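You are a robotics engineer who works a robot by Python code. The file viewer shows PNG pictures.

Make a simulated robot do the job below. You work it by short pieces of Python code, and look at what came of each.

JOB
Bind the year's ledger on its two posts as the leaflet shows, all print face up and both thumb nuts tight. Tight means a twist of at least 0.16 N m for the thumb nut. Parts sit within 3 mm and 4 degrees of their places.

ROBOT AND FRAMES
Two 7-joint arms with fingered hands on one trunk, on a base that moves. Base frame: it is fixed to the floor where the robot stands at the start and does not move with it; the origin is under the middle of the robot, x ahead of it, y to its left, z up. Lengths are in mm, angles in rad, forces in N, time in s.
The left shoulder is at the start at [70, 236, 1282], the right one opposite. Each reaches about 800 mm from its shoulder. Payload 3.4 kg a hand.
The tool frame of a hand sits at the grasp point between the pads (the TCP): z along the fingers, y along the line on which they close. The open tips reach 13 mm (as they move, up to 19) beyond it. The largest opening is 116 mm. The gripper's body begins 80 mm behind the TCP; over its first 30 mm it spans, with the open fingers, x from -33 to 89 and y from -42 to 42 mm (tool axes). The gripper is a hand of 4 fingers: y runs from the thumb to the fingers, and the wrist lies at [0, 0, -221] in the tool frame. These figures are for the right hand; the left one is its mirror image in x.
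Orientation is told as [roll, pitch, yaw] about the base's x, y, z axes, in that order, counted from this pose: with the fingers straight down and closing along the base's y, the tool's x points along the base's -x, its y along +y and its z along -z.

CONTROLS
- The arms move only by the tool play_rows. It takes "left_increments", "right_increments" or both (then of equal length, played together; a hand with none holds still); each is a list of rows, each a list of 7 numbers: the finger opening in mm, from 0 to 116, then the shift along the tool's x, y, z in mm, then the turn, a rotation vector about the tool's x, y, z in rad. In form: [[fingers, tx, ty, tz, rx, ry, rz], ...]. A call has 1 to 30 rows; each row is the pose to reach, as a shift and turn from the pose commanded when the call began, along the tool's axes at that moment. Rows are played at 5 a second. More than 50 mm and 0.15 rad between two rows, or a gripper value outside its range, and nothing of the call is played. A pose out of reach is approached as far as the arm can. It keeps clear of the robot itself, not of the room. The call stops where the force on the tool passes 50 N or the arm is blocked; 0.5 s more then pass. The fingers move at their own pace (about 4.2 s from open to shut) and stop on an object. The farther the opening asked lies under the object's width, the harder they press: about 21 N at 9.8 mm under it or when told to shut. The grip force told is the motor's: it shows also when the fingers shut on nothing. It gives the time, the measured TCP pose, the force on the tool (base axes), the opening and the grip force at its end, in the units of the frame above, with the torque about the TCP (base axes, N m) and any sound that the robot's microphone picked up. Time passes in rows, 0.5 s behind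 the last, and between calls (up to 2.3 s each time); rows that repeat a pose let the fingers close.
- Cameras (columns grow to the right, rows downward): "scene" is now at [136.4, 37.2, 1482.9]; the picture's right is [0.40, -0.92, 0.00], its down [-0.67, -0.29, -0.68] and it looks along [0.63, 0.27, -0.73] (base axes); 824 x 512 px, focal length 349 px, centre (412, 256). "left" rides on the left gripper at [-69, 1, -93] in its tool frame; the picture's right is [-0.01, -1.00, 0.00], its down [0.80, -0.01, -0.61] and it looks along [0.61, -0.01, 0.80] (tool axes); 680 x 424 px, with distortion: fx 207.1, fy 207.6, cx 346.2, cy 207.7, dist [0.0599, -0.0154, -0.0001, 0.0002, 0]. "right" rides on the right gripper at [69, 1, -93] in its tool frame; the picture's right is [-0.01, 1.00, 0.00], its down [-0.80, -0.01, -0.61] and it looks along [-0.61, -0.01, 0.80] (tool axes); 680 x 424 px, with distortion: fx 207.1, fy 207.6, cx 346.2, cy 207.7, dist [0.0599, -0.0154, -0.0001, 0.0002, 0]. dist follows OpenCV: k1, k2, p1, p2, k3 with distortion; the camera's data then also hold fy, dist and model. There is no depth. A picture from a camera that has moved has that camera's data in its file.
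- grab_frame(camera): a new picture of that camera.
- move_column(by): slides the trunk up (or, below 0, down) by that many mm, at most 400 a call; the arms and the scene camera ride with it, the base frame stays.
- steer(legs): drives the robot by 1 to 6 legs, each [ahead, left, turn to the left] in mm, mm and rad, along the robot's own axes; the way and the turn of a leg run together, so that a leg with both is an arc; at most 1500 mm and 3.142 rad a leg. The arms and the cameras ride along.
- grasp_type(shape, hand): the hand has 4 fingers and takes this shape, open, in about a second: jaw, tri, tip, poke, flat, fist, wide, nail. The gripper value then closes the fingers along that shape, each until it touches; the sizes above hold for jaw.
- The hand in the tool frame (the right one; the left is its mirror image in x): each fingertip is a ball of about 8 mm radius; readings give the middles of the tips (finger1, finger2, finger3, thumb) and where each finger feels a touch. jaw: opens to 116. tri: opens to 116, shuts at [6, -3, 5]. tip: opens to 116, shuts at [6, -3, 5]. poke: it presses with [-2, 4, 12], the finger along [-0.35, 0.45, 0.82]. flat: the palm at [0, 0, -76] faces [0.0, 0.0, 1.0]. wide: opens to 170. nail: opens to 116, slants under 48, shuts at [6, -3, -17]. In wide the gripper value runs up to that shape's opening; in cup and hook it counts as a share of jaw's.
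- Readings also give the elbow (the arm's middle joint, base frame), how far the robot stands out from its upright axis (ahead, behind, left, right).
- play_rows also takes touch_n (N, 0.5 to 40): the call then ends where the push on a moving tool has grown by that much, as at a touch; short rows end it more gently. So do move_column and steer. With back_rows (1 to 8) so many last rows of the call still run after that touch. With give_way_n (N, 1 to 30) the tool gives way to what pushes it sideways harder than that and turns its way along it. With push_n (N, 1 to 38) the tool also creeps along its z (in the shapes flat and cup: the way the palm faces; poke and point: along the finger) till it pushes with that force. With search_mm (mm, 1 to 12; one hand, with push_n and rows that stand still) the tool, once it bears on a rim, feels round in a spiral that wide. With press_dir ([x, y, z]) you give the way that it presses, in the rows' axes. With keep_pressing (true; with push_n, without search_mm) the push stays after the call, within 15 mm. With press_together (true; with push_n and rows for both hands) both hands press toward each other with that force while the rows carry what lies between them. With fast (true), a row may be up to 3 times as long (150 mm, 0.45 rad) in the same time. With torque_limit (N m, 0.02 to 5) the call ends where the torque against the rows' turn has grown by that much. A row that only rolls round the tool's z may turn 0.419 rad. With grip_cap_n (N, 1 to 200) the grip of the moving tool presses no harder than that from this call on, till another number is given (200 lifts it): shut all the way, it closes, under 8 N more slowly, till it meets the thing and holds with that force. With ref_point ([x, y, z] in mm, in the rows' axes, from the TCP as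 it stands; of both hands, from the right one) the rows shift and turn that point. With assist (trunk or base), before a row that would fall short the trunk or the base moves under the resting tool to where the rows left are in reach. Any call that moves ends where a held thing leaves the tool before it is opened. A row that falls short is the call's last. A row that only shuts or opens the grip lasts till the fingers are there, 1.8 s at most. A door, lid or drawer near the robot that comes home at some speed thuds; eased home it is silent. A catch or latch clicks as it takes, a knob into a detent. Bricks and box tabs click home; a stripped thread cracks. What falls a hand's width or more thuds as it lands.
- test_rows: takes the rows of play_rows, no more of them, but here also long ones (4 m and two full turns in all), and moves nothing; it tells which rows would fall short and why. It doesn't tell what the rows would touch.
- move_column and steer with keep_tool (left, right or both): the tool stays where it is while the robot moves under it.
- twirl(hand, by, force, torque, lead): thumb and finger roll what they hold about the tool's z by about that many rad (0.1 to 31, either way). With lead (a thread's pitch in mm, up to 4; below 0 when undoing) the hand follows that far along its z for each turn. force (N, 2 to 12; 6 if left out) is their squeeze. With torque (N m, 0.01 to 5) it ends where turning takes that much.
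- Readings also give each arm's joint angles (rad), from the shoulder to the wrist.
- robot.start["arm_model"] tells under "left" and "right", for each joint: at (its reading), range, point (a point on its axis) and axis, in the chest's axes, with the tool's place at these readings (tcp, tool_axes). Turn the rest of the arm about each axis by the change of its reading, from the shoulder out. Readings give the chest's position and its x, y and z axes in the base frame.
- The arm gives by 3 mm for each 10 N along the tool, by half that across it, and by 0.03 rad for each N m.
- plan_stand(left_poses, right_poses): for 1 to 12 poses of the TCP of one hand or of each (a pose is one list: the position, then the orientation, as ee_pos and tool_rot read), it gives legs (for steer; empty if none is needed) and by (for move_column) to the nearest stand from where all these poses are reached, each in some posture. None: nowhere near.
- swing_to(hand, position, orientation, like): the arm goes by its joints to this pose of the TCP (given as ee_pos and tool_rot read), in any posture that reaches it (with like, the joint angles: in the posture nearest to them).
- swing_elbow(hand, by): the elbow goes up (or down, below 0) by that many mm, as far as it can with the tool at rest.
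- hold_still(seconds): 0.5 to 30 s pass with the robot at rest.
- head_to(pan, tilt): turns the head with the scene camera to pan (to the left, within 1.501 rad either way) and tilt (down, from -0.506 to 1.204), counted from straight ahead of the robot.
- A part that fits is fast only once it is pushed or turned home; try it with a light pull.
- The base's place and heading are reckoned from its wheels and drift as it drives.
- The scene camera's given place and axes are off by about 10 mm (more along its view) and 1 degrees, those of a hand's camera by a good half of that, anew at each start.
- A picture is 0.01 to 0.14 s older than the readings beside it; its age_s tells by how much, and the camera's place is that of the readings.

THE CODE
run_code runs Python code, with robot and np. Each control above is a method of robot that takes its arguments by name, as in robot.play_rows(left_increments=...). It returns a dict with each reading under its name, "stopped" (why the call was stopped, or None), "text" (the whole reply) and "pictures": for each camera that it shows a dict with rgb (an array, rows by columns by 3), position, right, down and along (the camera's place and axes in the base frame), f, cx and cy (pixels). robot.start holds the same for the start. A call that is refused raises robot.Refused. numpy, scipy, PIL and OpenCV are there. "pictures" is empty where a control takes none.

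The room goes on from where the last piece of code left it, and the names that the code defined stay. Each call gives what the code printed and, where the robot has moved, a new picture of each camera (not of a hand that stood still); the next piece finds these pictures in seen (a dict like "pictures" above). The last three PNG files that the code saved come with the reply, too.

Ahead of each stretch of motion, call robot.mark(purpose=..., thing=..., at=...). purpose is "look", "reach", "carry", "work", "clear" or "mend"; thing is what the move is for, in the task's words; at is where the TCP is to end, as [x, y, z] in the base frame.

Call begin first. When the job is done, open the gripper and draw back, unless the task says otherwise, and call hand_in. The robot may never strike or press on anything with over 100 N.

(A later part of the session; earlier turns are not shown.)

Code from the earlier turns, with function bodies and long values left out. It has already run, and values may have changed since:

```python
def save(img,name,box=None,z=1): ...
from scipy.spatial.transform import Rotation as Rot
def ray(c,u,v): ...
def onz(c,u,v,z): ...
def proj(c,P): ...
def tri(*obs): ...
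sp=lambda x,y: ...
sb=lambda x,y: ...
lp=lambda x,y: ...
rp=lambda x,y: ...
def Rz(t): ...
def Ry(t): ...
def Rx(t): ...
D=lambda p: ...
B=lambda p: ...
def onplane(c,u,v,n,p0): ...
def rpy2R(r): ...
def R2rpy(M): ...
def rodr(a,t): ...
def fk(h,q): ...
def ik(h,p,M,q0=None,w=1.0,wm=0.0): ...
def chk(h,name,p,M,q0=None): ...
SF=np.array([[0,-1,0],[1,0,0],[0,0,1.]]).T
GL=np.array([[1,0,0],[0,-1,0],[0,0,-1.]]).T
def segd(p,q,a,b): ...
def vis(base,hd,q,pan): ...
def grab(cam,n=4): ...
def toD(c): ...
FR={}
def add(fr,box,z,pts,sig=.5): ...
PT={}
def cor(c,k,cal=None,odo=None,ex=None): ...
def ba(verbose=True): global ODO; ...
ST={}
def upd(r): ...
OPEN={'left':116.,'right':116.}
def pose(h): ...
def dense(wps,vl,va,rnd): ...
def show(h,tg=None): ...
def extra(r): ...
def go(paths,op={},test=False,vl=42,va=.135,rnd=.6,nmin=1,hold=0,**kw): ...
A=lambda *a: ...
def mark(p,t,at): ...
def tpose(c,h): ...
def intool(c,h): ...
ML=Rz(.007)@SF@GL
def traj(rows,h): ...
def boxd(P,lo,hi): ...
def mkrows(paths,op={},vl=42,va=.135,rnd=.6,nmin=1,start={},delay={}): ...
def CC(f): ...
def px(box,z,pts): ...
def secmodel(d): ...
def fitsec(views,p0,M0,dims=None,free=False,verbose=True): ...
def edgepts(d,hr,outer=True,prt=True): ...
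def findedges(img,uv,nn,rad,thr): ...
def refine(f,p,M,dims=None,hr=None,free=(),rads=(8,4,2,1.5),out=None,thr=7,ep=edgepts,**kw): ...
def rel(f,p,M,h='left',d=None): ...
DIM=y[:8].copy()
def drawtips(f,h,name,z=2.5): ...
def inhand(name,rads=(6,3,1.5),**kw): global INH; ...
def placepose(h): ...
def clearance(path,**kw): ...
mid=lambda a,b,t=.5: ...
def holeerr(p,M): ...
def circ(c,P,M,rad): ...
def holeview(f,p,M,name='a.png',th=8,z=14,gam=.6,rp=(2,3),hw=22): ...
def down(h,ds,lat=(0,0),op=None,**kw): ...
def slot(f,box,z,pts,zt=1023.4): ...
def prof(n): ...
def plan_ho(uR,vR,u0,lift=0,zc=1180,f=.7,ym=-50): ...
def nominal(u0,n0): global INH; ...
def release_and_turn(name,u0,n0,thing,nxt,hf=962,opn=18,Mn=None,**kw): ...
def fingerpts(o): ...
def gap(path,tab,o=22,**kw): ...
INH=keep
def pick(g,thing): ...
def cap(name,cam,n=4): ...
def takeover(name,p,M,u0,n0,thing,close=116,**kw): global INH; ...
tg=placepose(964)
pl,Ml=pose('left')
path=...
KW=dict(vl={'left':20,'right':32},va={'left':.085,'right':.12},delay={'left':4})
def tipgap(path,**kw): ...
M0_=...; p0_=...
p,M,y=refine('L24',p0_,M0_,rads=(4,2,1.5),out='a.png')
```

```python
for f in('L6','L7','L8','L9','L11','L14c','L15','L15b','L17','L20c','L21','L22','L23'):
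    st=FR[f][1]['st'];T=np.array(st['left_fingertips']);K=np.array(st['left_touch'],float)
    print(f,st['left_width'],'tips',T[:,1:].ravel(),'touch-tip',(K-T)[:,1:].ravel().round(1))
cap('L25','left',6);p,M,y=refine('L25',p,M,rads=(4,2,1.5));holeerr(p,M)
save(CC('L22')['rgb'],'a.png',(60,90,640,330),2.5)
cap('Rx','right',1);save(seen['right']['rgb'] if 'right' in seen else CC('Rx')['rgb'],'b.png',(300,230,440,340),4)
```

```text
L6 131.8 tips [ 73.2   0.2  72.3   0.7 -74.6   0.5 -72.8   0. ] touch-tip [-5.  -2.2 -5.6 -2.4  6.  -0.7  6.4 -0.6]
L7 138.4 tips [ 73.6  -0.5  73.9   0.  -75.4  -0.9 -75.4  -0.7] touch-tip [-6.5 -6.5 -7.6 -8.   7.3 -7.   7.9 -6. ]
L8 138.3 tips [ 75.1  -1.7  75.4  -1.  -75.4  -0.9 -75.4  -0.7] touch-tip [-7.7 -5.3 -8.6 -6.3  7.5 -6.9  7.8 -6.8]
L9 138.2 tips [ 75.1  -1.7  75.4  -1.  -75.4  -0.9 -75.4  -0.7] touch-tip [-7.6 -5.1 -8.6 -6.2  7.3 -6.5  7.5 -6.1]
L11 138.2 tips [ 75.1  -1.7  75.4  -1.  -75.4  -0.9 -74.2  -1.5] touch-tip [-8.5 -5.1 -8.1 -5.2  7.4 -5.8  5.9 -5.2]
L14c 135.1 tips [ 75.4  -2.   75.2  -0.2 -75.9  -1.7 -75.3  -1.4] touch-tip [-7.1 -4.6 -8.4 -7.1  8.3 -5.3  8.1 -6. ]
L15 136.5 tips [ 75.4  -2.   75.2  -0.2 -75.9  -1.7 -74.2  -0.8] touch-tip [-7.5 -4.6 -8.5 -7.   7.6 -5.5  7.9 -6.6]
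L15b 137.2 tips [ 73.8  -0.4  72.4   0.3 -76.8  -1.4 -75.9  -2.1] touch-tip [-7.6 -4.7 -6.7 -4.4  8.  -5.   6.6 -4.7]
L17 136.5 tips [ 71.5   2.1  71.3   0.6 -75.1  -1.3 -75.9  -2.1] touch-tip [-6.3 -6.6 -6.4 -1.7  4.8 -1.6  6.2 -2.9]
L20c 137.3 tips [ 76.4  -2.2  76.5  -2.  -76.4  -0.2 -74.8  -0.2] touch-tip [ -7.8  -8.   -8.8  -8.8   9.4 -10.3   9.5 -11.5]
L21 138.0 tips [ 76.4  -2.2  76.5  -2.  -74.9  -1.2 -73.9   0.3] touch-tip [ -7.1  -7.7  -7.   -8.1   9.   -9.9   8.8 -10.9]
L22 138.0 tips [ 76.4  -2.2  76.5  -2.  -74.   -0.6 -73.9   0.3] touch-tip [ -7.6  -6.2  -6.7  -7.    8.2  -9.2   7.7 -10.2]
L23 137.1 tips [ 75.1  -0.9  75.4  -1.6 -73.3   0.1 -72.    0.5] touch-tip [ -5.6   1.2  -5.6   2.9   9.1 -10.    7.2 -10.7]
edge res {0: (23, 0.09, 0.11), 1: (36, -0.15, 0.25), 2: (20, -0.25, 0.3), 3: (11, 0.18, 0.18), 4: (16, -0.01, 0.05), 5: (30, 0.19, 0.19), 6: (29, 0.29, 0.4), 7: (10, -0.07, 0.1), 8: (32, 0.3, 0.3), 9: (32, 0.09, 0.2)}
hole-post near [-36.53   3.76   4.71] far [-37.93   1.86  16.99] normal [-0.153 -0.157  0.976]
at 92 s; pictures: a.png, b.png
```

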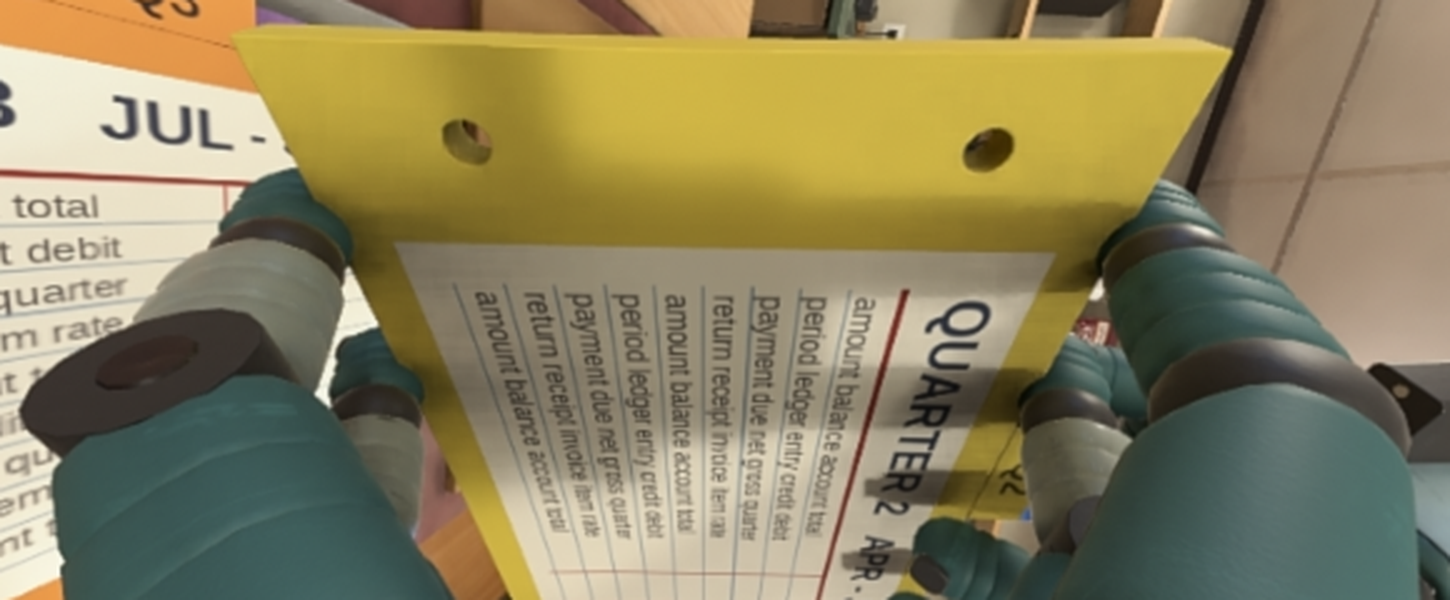

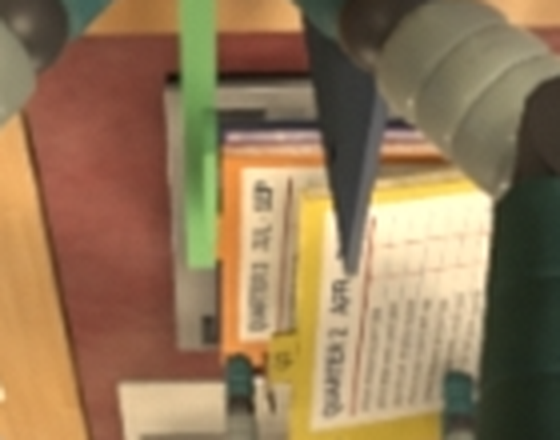

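```python
Me=Rx(.17)@SF;pe=A(593.5,287.7,956.5)
g=pe+Me@A(51,66.8,22);pl,Ml=pose('left')
mark('mend','quarter 2 section',pe+Me@A(51,66.8,-15))
r=go({'left':[(pl+[0,0,24],Ml),(g,Me@GL)]},{'left':lambda t:OPEN['left'] if t<.15 else 160},vl=12,va=.06,hold=3)
cap('L26','left',6)
p,M,y=refine('L26',pe,Me,rads=(14,10,6,3,1.5),out='a.png');holeerr(p,M);rel('L26',p,M)
for k in('pn1','pf1'): print(k,'in section frame',(M.T@(PT[k]-p)).round(1))
```

```text
left [660.6 233.9 969.2] err [ 0.3  0.2 -0.4] [-0.004 -0.004  0.005] F [0.7 0.3 0.1] T [-0.01  0.02  0.01] w 160.2 g 0.1
t 94.5 stopped: None {'left_mean force': [0.22, -0.05, 0.35], 'right_mean force': [-0.5, 0.1, 0.04], "left joints allow a turn about the tool's z of": [4.363, -1.745]}
edge res {0: (40, 0.0, 0.05), 1: (37, 0.0, 0.2), 2: (16, -0.8, 0.8), 3: (16, 0.04, 0.05), 4: (30, 0.01, 0.02), 5: (30, 0.0, 0.01), 6: (30, 0.13, 0.13), 7: (16, -0.06, 0.09), 8: (32, 0.23, 0.23), 9: (32, 0.07, 0.08)}
hole-post near [-36.35   1.95   9.64] far [-36.82   2.3    9.66] normal [ 0.003 -0.177  0.984]
in tool: hn [-36.22  39.21  18.99] hf [-36.54 -40.78  19.51] TCP in sec [49.8 66.3 19.6] rot [-0.007 -0.01  -0.004]
pn1 in section frame [17.5 63.7 -9. ]
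pf1 in section frame [ 17.9 144.2  -9. ]
at 95 s; pictures: scene, left, a.png
```

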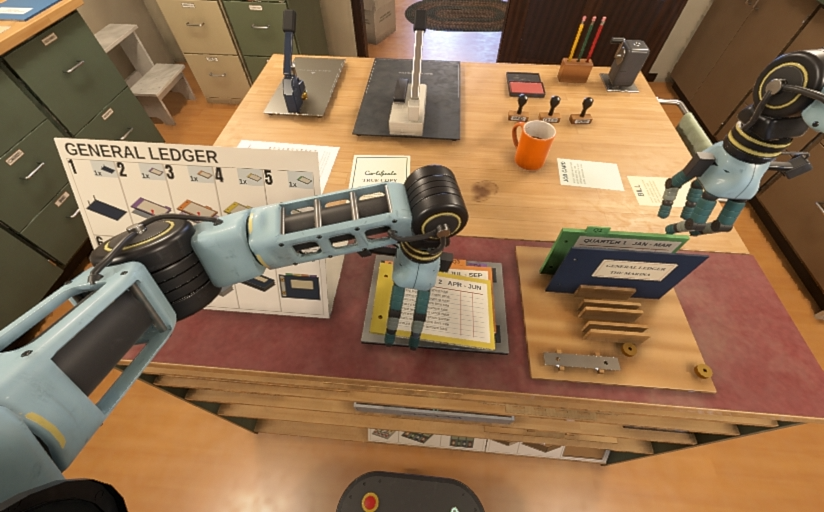

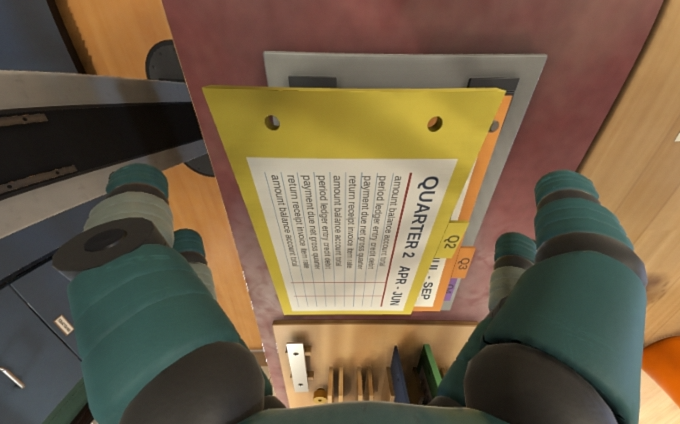

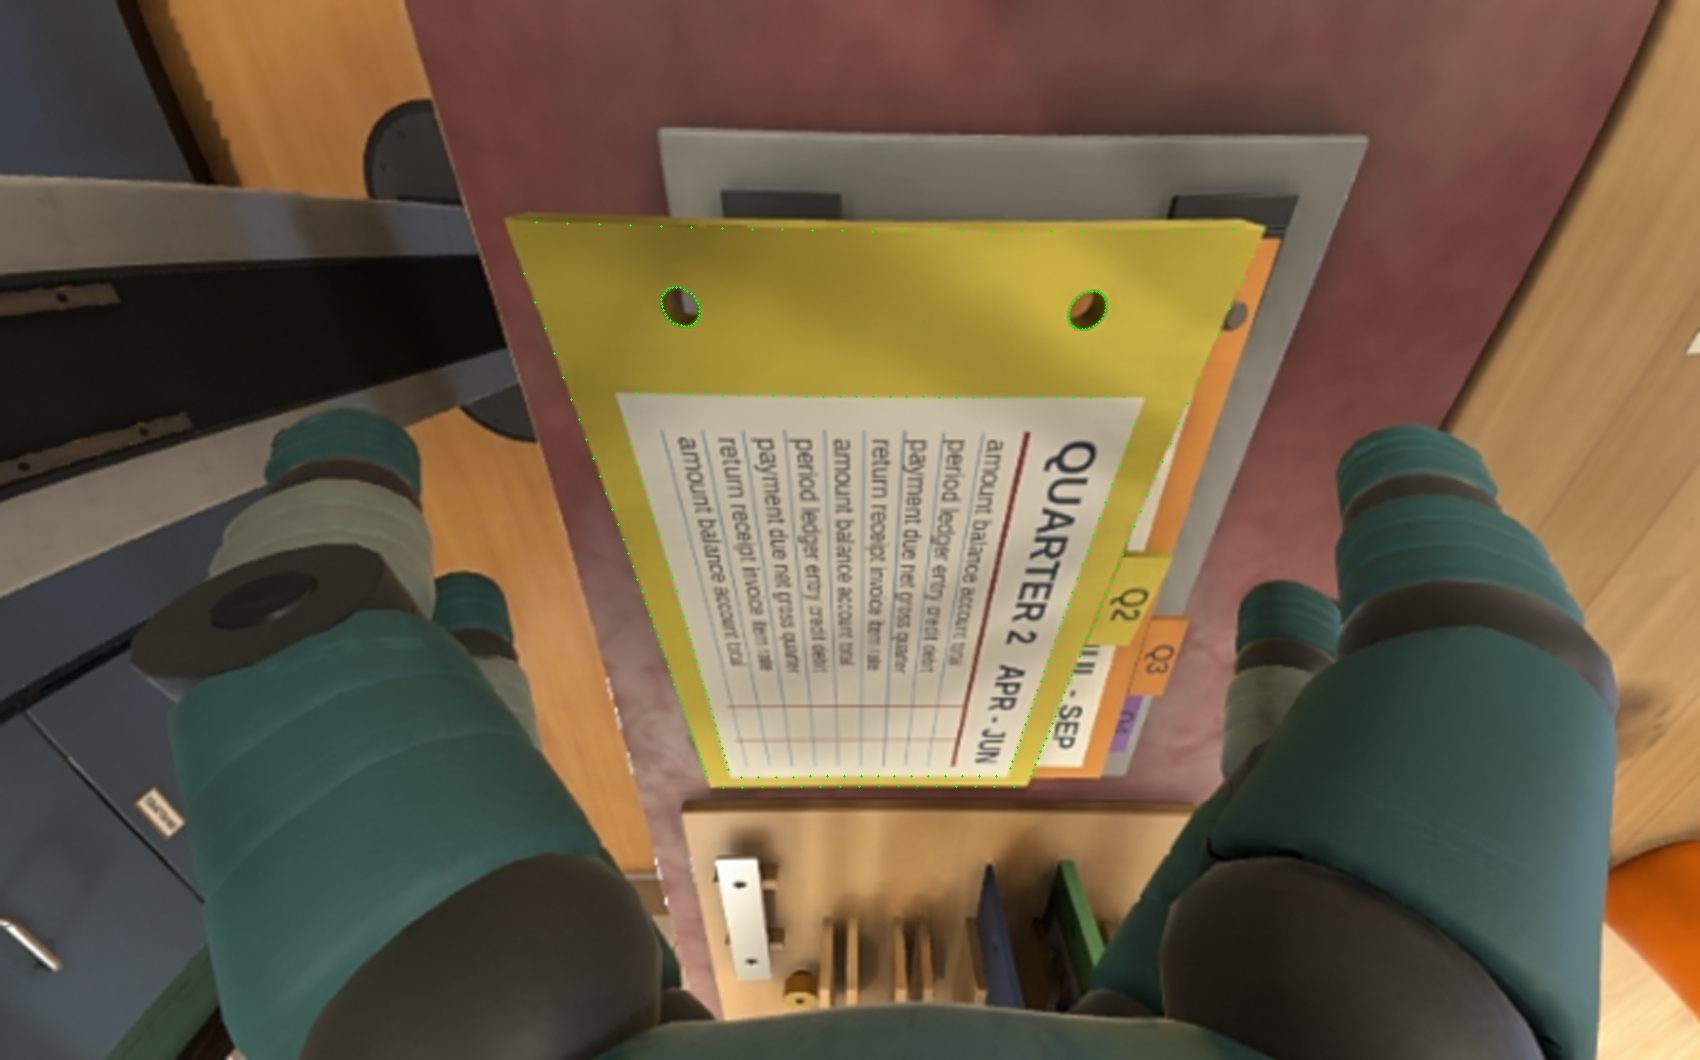

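```python
_mark=mark
def mark(p,t,at): _mark('mend' if MEND else p,t,at)
MEND=True
res=takeover('L27',p,M,51,-15,'quarter 2 section',close=120)
```

```text
left [660.2 237.4 934. ] err [ 0.4 -0.7  0.4] [-0.002 -0.002 -0.002] F [0.7 0.8 0. ] T [ 0.01 -0.02  0.01] w 160.2 g 0.0
t 95.4 stopped: None {"left joints allow a turn about the tool's z of": [4.363, -1.92]}
edge res {0: (39, -0.02, 0.08), 1: (36, 0.04, 0.24), 2: (20, -0.89, 0.89), 3: (16, 0.3, 0.3), 4: (30, -0.01, 0.09), 5: (30, 0.02, 0.06), 6: (30, 0.12, 0.12), 7: (16, -0.2, 0.2), 8: (32, 0.29, 0.29), 9: (29, 0.16, 0.19)}
in tool: hn [-37.41  38.98 -14.16] hf [-37.78 -41.02 -13.96] TCP in sec [ 51.2  66.2 -14.1] rot [-0.002 -0.    -0.005]
left [660.6 236.6 935.7]  F [ 1.3 -1.2  4.1] T [ 0.11 -0.05  0.04] w 136.0 g 4.8
right [ 779.3 -198.6 1062.2]  F [-0.2 -0.7 -0.4] T [-0.01  0.03 -0.04] w 16.9 g 0.1
t 97.1 stopped: None {'left_mean force': [1.16, -0.33, 3.69], 'left_touch': [[-19.5, 68.1, -12.9], [19.0, 68.0, -13.0], [18.9, -66.8, -12.3], [-18.6, -65.9, -11.4]], 'right_mean force': [0.0, 0.06, -0.03], "left joints allow a turn about the tool's z of": [4.363, -1.92]}
[[-19.4, 78.8, -3.1], [19.8, 79.0, -3.5], [19.0, -76.3, -1.6], [-18.4, -75.4, -1.3]]
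edge res {0: (38, -0.03, 0.13), 1: (37, 0.05, 0.25), 2: (20, -0.82, 0.82), 3: (16, 0.17, 0.21), 4: (30, -0.01, 0.02), 5: (30, 0.05, 0.06), 6: (30, 0.18, 0.18), 7: (16, -0.14, 0.14), 8: (32, 0.32, 0.33), 9: (30, 0.2, 0.23)}
in tool: hn [-37.34  40.75 -13.29] hf [-37.79 -39.24 -12.41] TCP in sec [ 51.1  68.1 -13. ] rot [-0.011  0.005 -0.006]
at 97 s; pictures: scene, left
```

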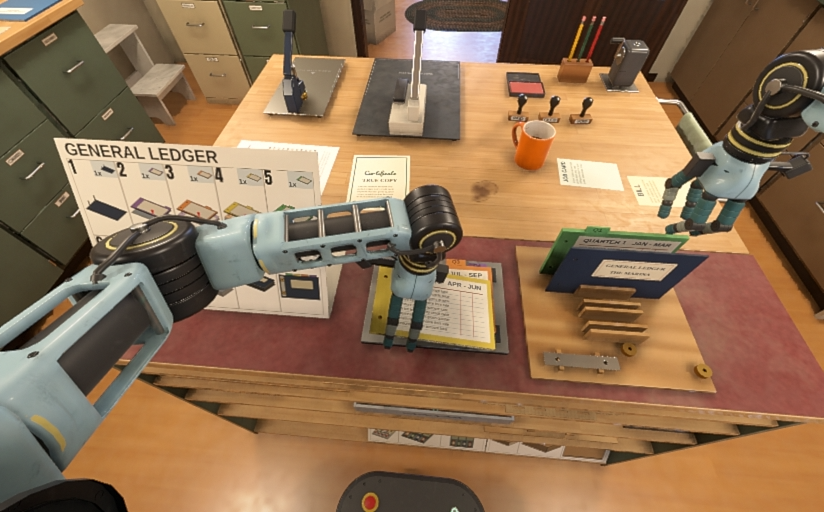

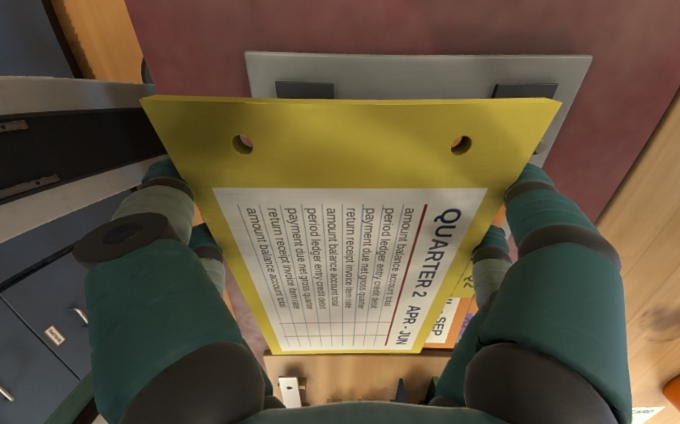

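```python
r=upd(robot.play_rows(left_increments=[[120,0,0,-.7,0,0,0],[120,0,0,-1.4,0,0,0]]+[[120,0,0,-2,0,0,0]]*3));show('left');extra(r);print(r['left_fingertips'])
p,M=inhand('L28');holeerr(p,M)
```

```text
left [660.5 236.4 935.9]  F [-0.2  0.2  1.2] T [ 0.01 -0.06  0.04] w 137.7 g 4.2
t 98.2 stopped: None {'left_mean force': [0.67, -0.25, 1.94], 'left_touch': [[-18.7, 68.9, -13.1], [18.4, 68.1, -13.0], [18.9, -67.4, -12.1], [-18.3, -65.7, -12.2]], 'right_mean force': [0.13, 0.16, -0.01], "left joints allow a turn about the tool's z of": [4.363, -1.92]}
[[-19.4, 78.8, -3.1], [18.6, 79.2, -2.5], [18.7, -76.8, -1.7], [-18.4, -75.4, -1.3]]
edge res {0: (37, -0.01, 0.09), 1: (37, 0.01, 0.3), 2: (20, -1.05, 1.05), 3: (16, 0.2, 0.2), 4: (30, 0.01, 0.09), 5: (30, -0.01, 0.08), 6: (30, 0.23, 0.23), 7: (16, -0.14, 0.14), 8: (32, 0.15, 0.16), 9: (30, 0.13, 0.19)}
in tool: hn [-37.39  40.61 -13.11] hf [-37.84 -39.39 -12.42] TCP in sec [ 51.1  67.9 -12.9] rot [-0.009  0.004 -0.006]
hole-post near [-36.49   0.96  10.07] far [-36.97   1.69   9.26] normal [ 0.014 -0.172  0.985]
at 98 s; pictures: scene
```

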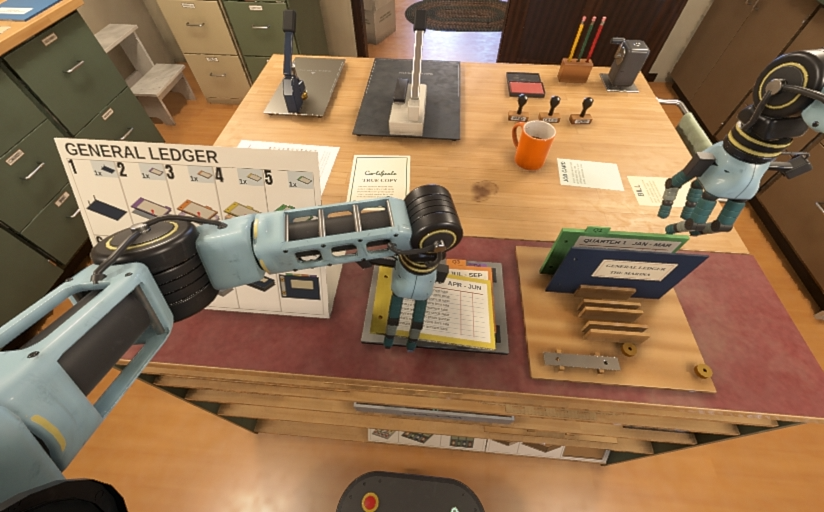

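```python
r=upd(robot.play_rows(left_increments=[[112,0,0,-1,0,0,0],[112,0,0,-2,0,0,0],[112,0,0,-3,0,0,0]]+[[112,0,0,-3.5,0,0,0]]*2));OPEN['left']=112.;show('left');extra(r);print(r['left_fingertips'])
p,M=inhand('L29');holeerr(p,M)
```

```text
left [662.  238.7 938.8]  F [-0.4  0.7 -1.1] T [0.   0.   0.01] w 136.6 g 13.7
t 99.8 stopped: None {'left_touch': [[-19.1, 67.9, -12.7], [19.1, 68.1, -11.1], [19.0, -66.8, -9.6], [-17.9, -67.7, -10.7]], "left joints allow a turn about the tool's z of": [4.363, -1.92]}
[[-19.0, 78.0, -2.1], [18.5, 77.8, -2.9], [18.9, -75.7, -1.3], [-17.9, -75.8, -0.8]]
edge res {0: (39, -0.01, 0.09), 1: (37, 0.08, 0.28), 2: (22, -0.73, 0.73), 3: (16, 0.06, 0.06), 4: (30, 0.01, 0.01), 5: (30, -0.03, 0.07), 6: (30, 0.32, 0.32), 7: (16, -0.19, 0.19), 8: (32, 0.21, 0.21), 9: (30, 0.26, 0.26)}
in tool: hn [-37.43  40.37 -12.04] hf [-37.84 -39.62 -11.47] TCP in sec [ 51.3  67.7 -11.5] rot [-0.007 -0.006 -0.005]
hole-post near [-35.18   2.29  12.93] far [-35.65   2.8   12.24] normal [ 0.012 -0.181  0.983]
at 100 s; pictures: scene
```

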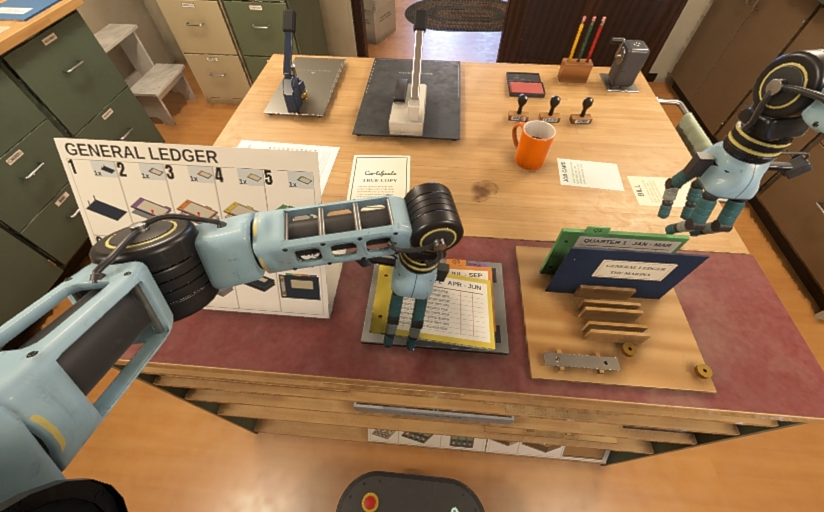

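```python
def placepose(h,tilt=0,nn=-6):
    a,b=PT['pn1'],PT['pf1'];v=b-a;v[2]=0;v/=np.linalg.norm(v);Ms=Rx(tilt)@np.c_[np.cross(v,[0,0,1]),v,[0,0,1]]
    c=(a+b)/2;c[2]=h+nn;ps=c-Ms@A(DIM[2],DIM[3],nn);tM=Ms@INH[1].T
    return ps-tM@INH[0],tM
mark('carry','quarter 2 section',placepose(922)[0])
r=go({'left':[placepose(957.5,.14)]},vl=7,va=.02)
p,M=inhand('L30',rads=(8,4,1.5));holeerr(p,M);holeview('L30',p,M)
```

```text
left [695.7 232.8 938.8] err [-1.5 -0.7 -2. ] [ 0.002 -0.002  0.005] F [ 0.4 -0.1 -2. ] T [ 0.1   0.01 -0.02] w 137.7 g 21.2
t 101.9 stopped: None {'left_touch': [[-19.7, 67.7, -11.5], [17.2, 69.2, -9.3], [19.1, -66.9, -9.5], [-18.2, -66.8, -10.7]], "left joints allow a turn about the tool's z of": [4.189, -2.094]}
edge res {0: (37, -0.03, 0.06), 1: (38, 0.02, 0.07), 2: (24, -0.75, 0.75), 3: (16, 0.0, 0.06), 4: (30, 0.08, 0.08), 5: (30, -0.0, 0.07), 6: (30, 0.23, 0.23), 7: (16, 0.03, 0.05), 8: (32, 0.16, 0.19), 9: (31, 0.19, 0.24)}
in tool: hn [-37.5   40.47 -11.75] hf [-37.85 -39.53 -11.47] TCP in sec [ 51.7  67.7 -10.2] rot [-0.004 -0.036 -0.004]
hole-post near [-0.28 -1.96 10.14] far [-0.75 -1.67 10.78] normal [-0.005 -0.173  0.985]
at 102 s; pictures: scene, left, a.png
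```

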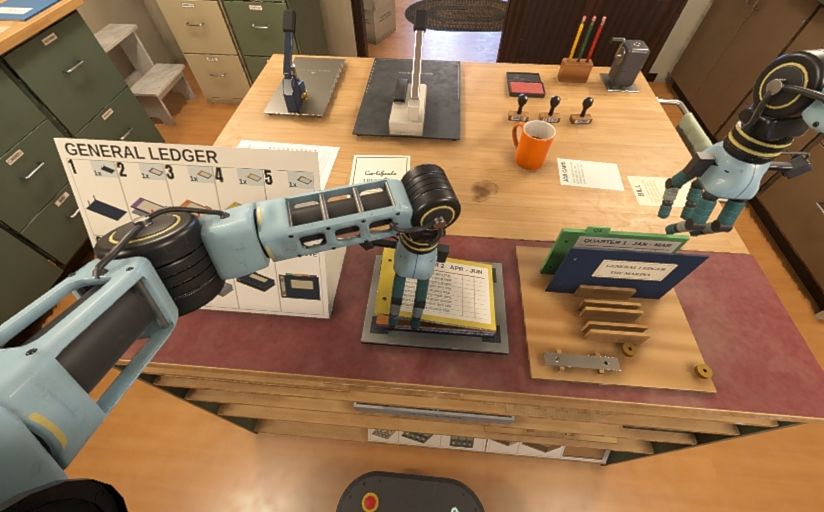

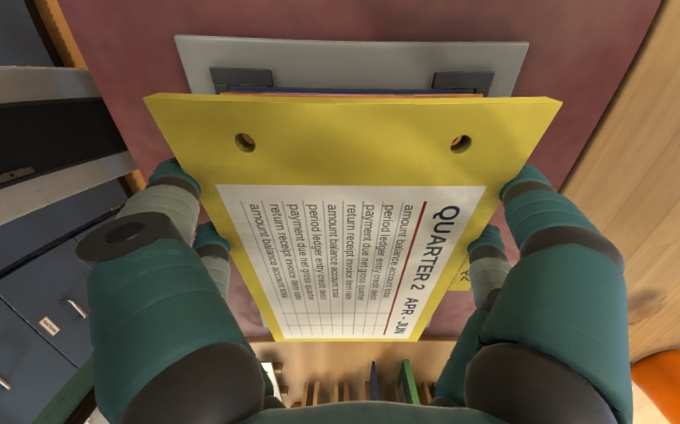

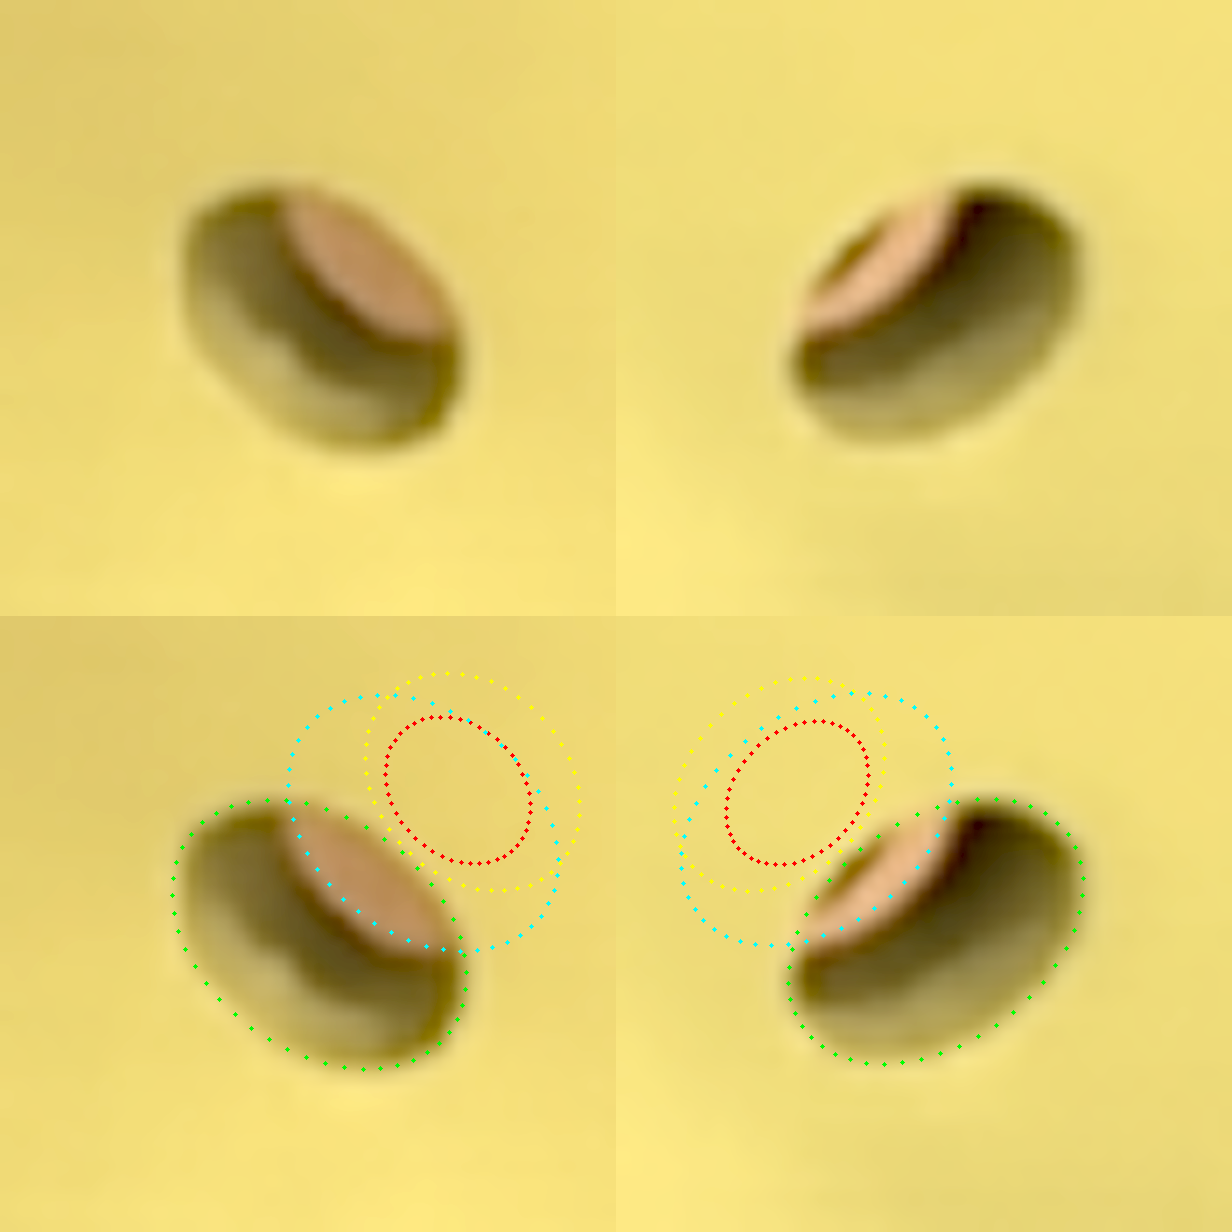

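```python
def seq(h,poses,op=None,**kw):
    p0,M0=pose(h);o=OPEN[h] if op is None else op
    rows=[[float(o)]+[float(v) for v in np.r_[M0.T@(a-p0),Rot.from_matrix(M0.T@b).as_rotvec()]] for a,b in poses]
    r=upd(robot.play_rows(**{h+'_increments':rows},**kw));OPEN[h]=o;show(h,poses[-1]);extra(r);return r
ps=[placepose(h,(h-922)/196) for h in(955.5,954.5,953,951.5,950,948,946,943,940,936,932,928,925,923)]
r=seq('left',[(a+[.9,0,0],b) for a,b in ps],touch_n=4)
p,M=inhand('L31',rads=(10,6,3,1.5));holeerr(p,M)
```

```text
left [703.5 232.7 942.7] err [ 5.3  0.7 30.1] [ 0.132  0.016 -0.002] F [15.4 -1.2 16.7] T [-0.03  1.05  0.08] w 104.2 g 21.3
t 103.7 stopped: stopped in row 7 (left hand): the force on the tool changed by as much as was asked; the commanded pose now lies on the row's line, as far along as the tool got {'left_touch': [[-15.0, 56.4, 13.6], [21.0, 57.8, 12.0], [18.9, -57.7, -1.5], [-18.2, -58.4, -0.7]], "left joints allow a turn about the tool's z of": [4.189, -2.269], 'stopped in row 7 (left hand)': "the force on the tool changed by as much as was asked; the commanded pose now lies on the row's line, as far along as the tool got"}
edge res {0: (24, 0.32, 0.9), 1: (7, -0.1, 0.81), 2: (1, 2.79, 2.79), 3: (5, -0.12, 0.22), 4: (15, 0.23, 0.47), 5: (20, 0.5, 0.78), 6: (5, 0.04, 0.67), 7: (8, 0.35, 0.72), 8: (6, -0.14, 0.24)}
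in tool: hn [-38.96  38.04 -11.81] hf [-38.28 -41.94 -10.58] TCP in sec [52.6 65.9 -9.6] rot [-0.015 -0.042  0.009]
hole-post near [12.45  0.67 16.84] far [11.93 -0.3  14.05] normal [ 0.035 -0.136  0.99 ]
at 104 s; pictures: scene, left
```

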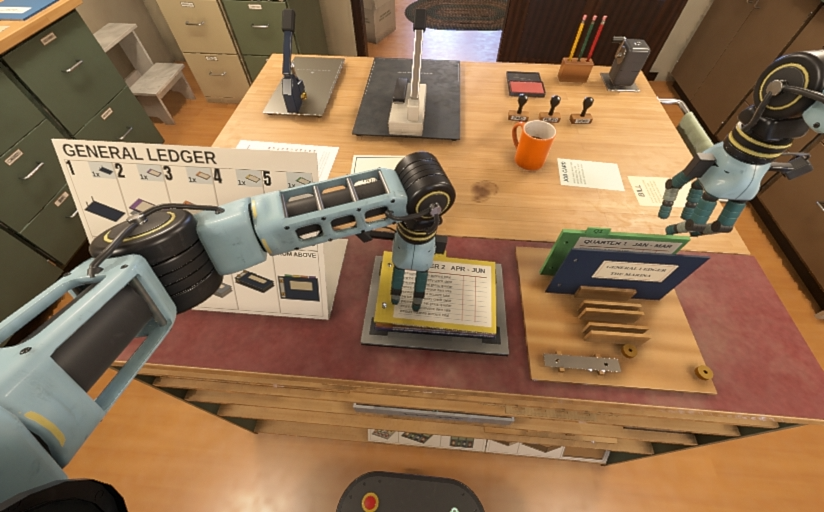

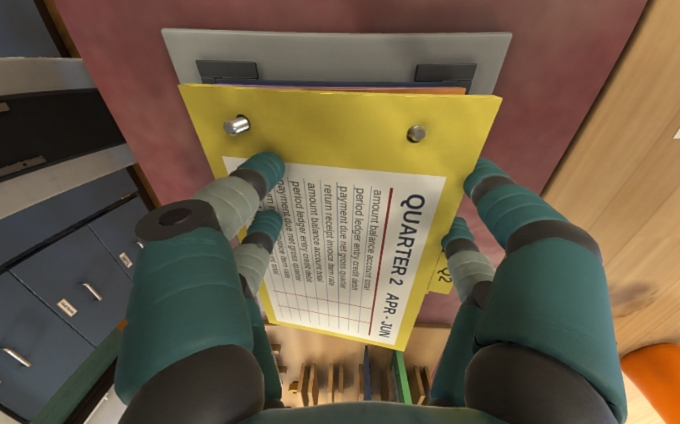

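```python
r=upd(robot.play_rows(left_increments=[[150,0,0,-3,0,0,0],[150,0,0,-6,0,0,0]]+[[150,0,0,-8,0,0,0]]*6));OPEN['left']=150.;show('left');extra(r)
cap('L32','left',6)
```

```text
left [697.1 234.6 945. ]  F [0.4 0.3 0.5] T [-0.01 -0.01  0.03] w 149.9 g 0.0
t 105.8 stopped: None {'left_mean force': [0.04, 0.18, 0.35], 'right_mean force': [0.06, -0.16, 0.1], "left joints allow a turn about the tool's z of": [4.189, -2.094]}
at 106 s; pictures: scene, left
```

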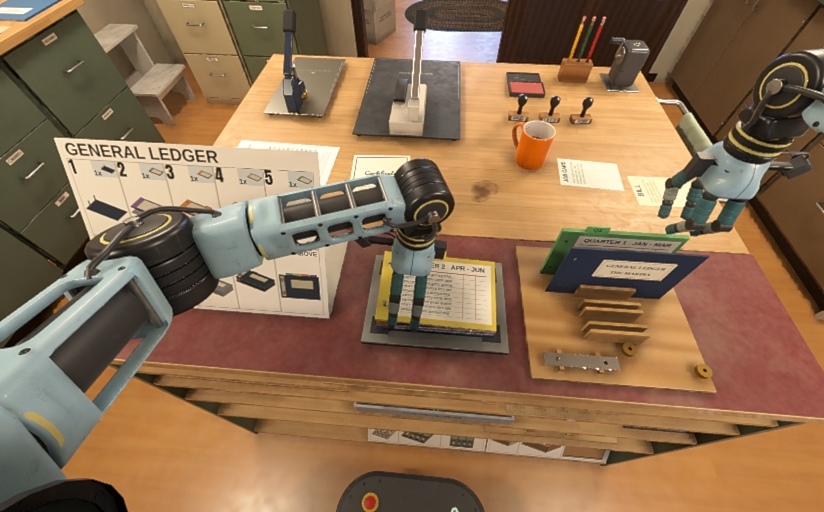

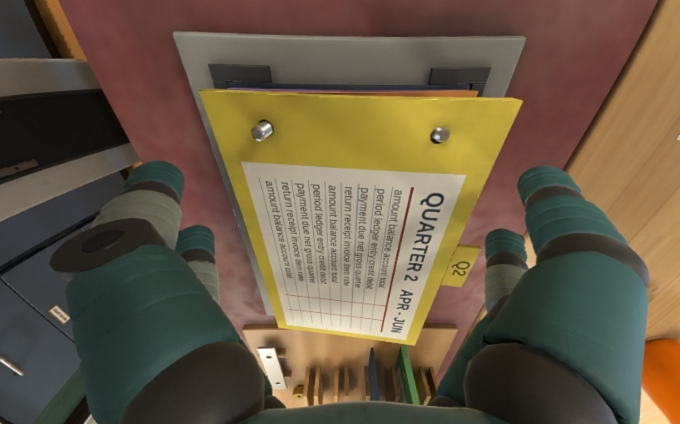

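```python
p0_,M0_,_=fitsec([('L32',dict(BL=A(201,91),TL=A(522,100),pBL=A(241,162),pTL=A(465,176),BR=A(279,328),TR=A(415,346)),1)],A(630,283,945),SF)
p,M,y=refine('L32',p0_,M0_,rads=(4,2,1.5));holeerr(p,M)
for n,(u,v) in secmodel(DIM).items(): print(n,(p+M@A(u,v,0)).round(1))
c=CC('L32')
for k in('jFL','jBL','kFL','kBL','pn1','pf1'): print(k,proj(c,PT[k]).round(1))
save(c['rgb'],'a.png',(160,20,540,200),4)
```

```text
res [-0.8  0.7 -0.3  1.1  0.3 -1.   0.9 -1.4 -0.  -0.4  0.1  0.5]
edge res {0: (40, 0.01, 0.09), 1: (40, 0.0, 0.09), 2: (19, -0.73, 0.73), 3: (16, 0.14, 0.15), 4: (30, 0.01, 0.1), 5: (30, 0.1, 0.1), 6: (30, 0.05, 0.15), 7: (16, -0.22, 0.22), 8: (25, 0.83, 1.37), 9: (29, 0.05, 0.25)}
hole-post near [ -1.13   1.46 -12.13] far [-2.17  0.6  -2.41] normal [-0.12  -0.05   0.991]
BL [628.2 285.1 930.7]
TL [762.  284.3 946.9]
BR [628.3  75.4 920.1]
TR [762.1  74.6 936.3]
hn [655.4 271.4 933.3]
hf [734.8 270.9 942.9]
pBL [637.7 253.5 930.2]
pTL [752.4 252.8 944.1]
pBR [637.8  83.4 921.6]
pTR [752.5  82.7 935.5]
jFL [[175.2  33.9]]
jBL [[525.9  39.9]]
kFL [[209.9  64.6]]
kBL [[489.7  69.7]]
pn1 [[260.  136.4]]
pf1 [[445.1 137.8]]
at 106 s; pictures: a.png
```

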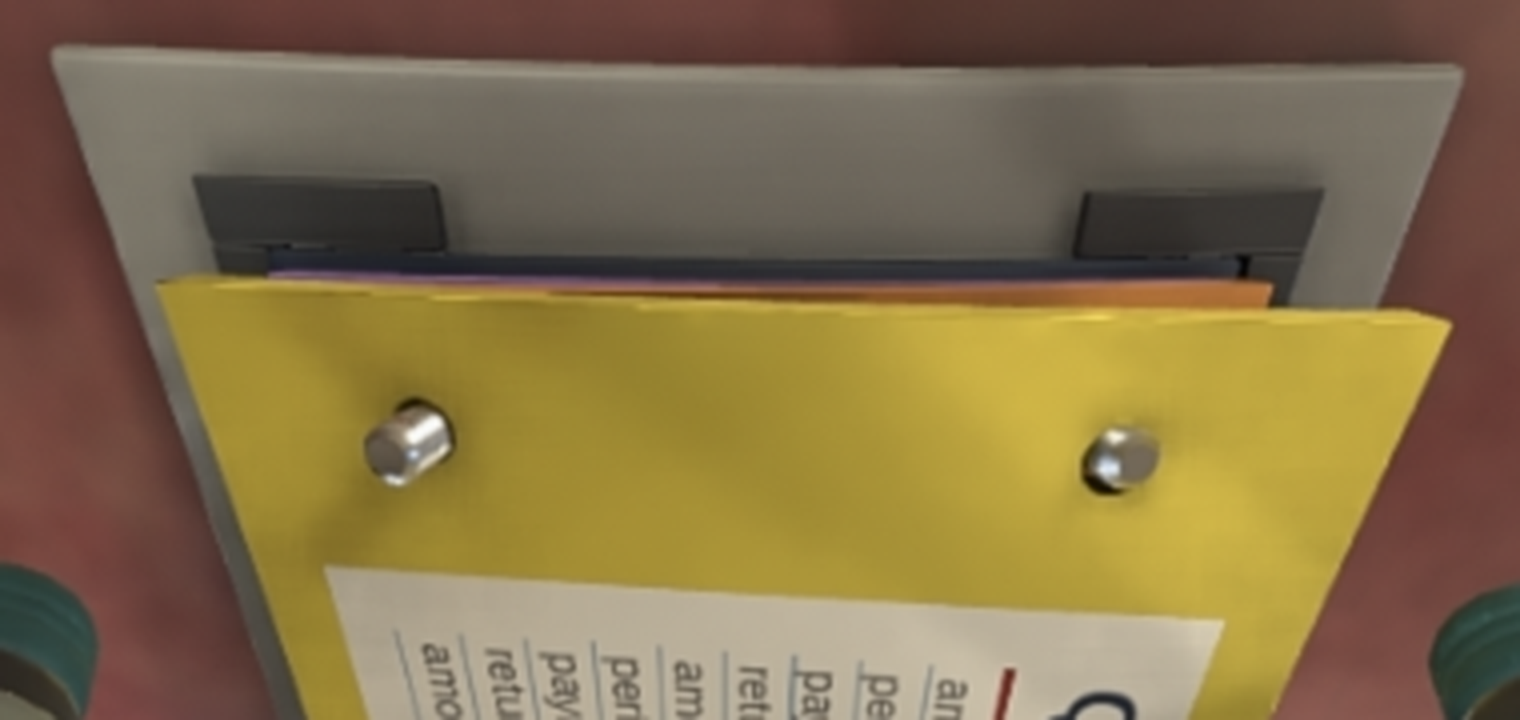

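```python
mark('work','quarter 2 section',A(698,233,937))
r=go({'left':[(A(698,233,970),ML)]},{'left':lambda t:150 if t<.3 else 76},vl=10,va=.06,hold=9);print(r['left_fingertips'])
tz=np.mean(np.array(r['left_fingertips'])[:,2])+7;z0=pose('left')[0][2];tot=z0-(920.3+tz)+2
r=down('left',list(np.arange(3,tot,2.5))+[tot],touch_n=8)
cap('L33','left',6)
p,M,y=refine('L33',A(629.5,284,920.3),Rz(.005)@SF,rads=(10,6,3,1.5));holeerr(p,M)
```

```text
left [698.2 233.3 969.2] err [ 0.2  0.3 -0.8] [-0.006 -0.004 -0.008] F [-0.8  0.4 -0.2] T [-0.01 -0.02  0.03] w 74.4 g 0.1
t 108.4 stopped: None {'left_mean force': [0.11, 0.01, -0.01], 'right_mean force': [-0.04, -0.15, 0.22], "left joints allow a turn about the tool's z of": [4.189, -2.094]}
[[-18.3, 46.1, 4.8], [19.2, 45.0, 4.5], [19.0, -45.1, 5.2], [-19.2, -45.6, 3.6]]
left [698.8 231.7 932.6]  F [0.6 0.3 3.6] T [ 0.04  0.09 -0.05] w 74.6 g 0.1
t 112.2 stopped: None {'left_touch': [[-20.0, 50.8, 12.2], None, [17.9, -49.7, 12.5], None], "left joints allow a turn about the tool's z of": [4.189, -2.269]}
edge res {0: (30, -0.01, 0.11), 1: (31, -0.0, 0.09), 2: (18, -1.01, 1.01), 3: (16, 0.04, 0.04), 4: (21, 0.07, 0.08), 5: (21, 0.01, 0.1), 6: (25, 0.09, 0.13), 7: (16, -0.11, 0.11), 8: (24, -0.24, 0.29), 9: (25, -0.07, 0.2)}
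hole-post near [ -1.51   0.33 -25.01] far [ -1.99   1.4  -24.68] normal [-0.003  0.001  1.   ]
at 112 s; pictures: scene, left
```

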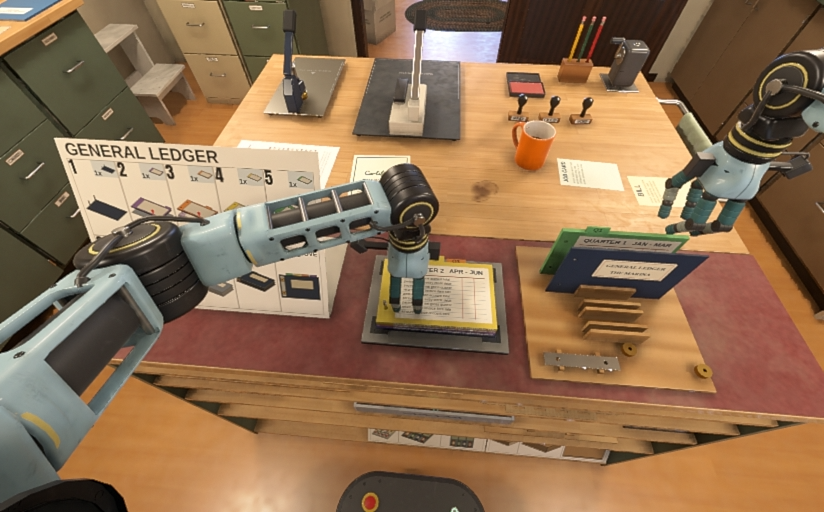

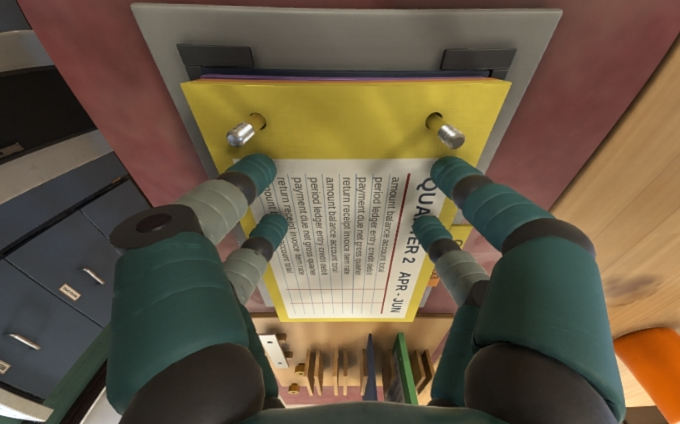

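```python
MEND=False
holeview('L33',None,None,'a.png');holeview('L32',None,None,'b.png')
cap('R12','right');save(CC('R12')['rgb'],'c.png',(300,50,460,310),4)
```

```text
at 112 s; pictures: a.png, b.png, c.png
```

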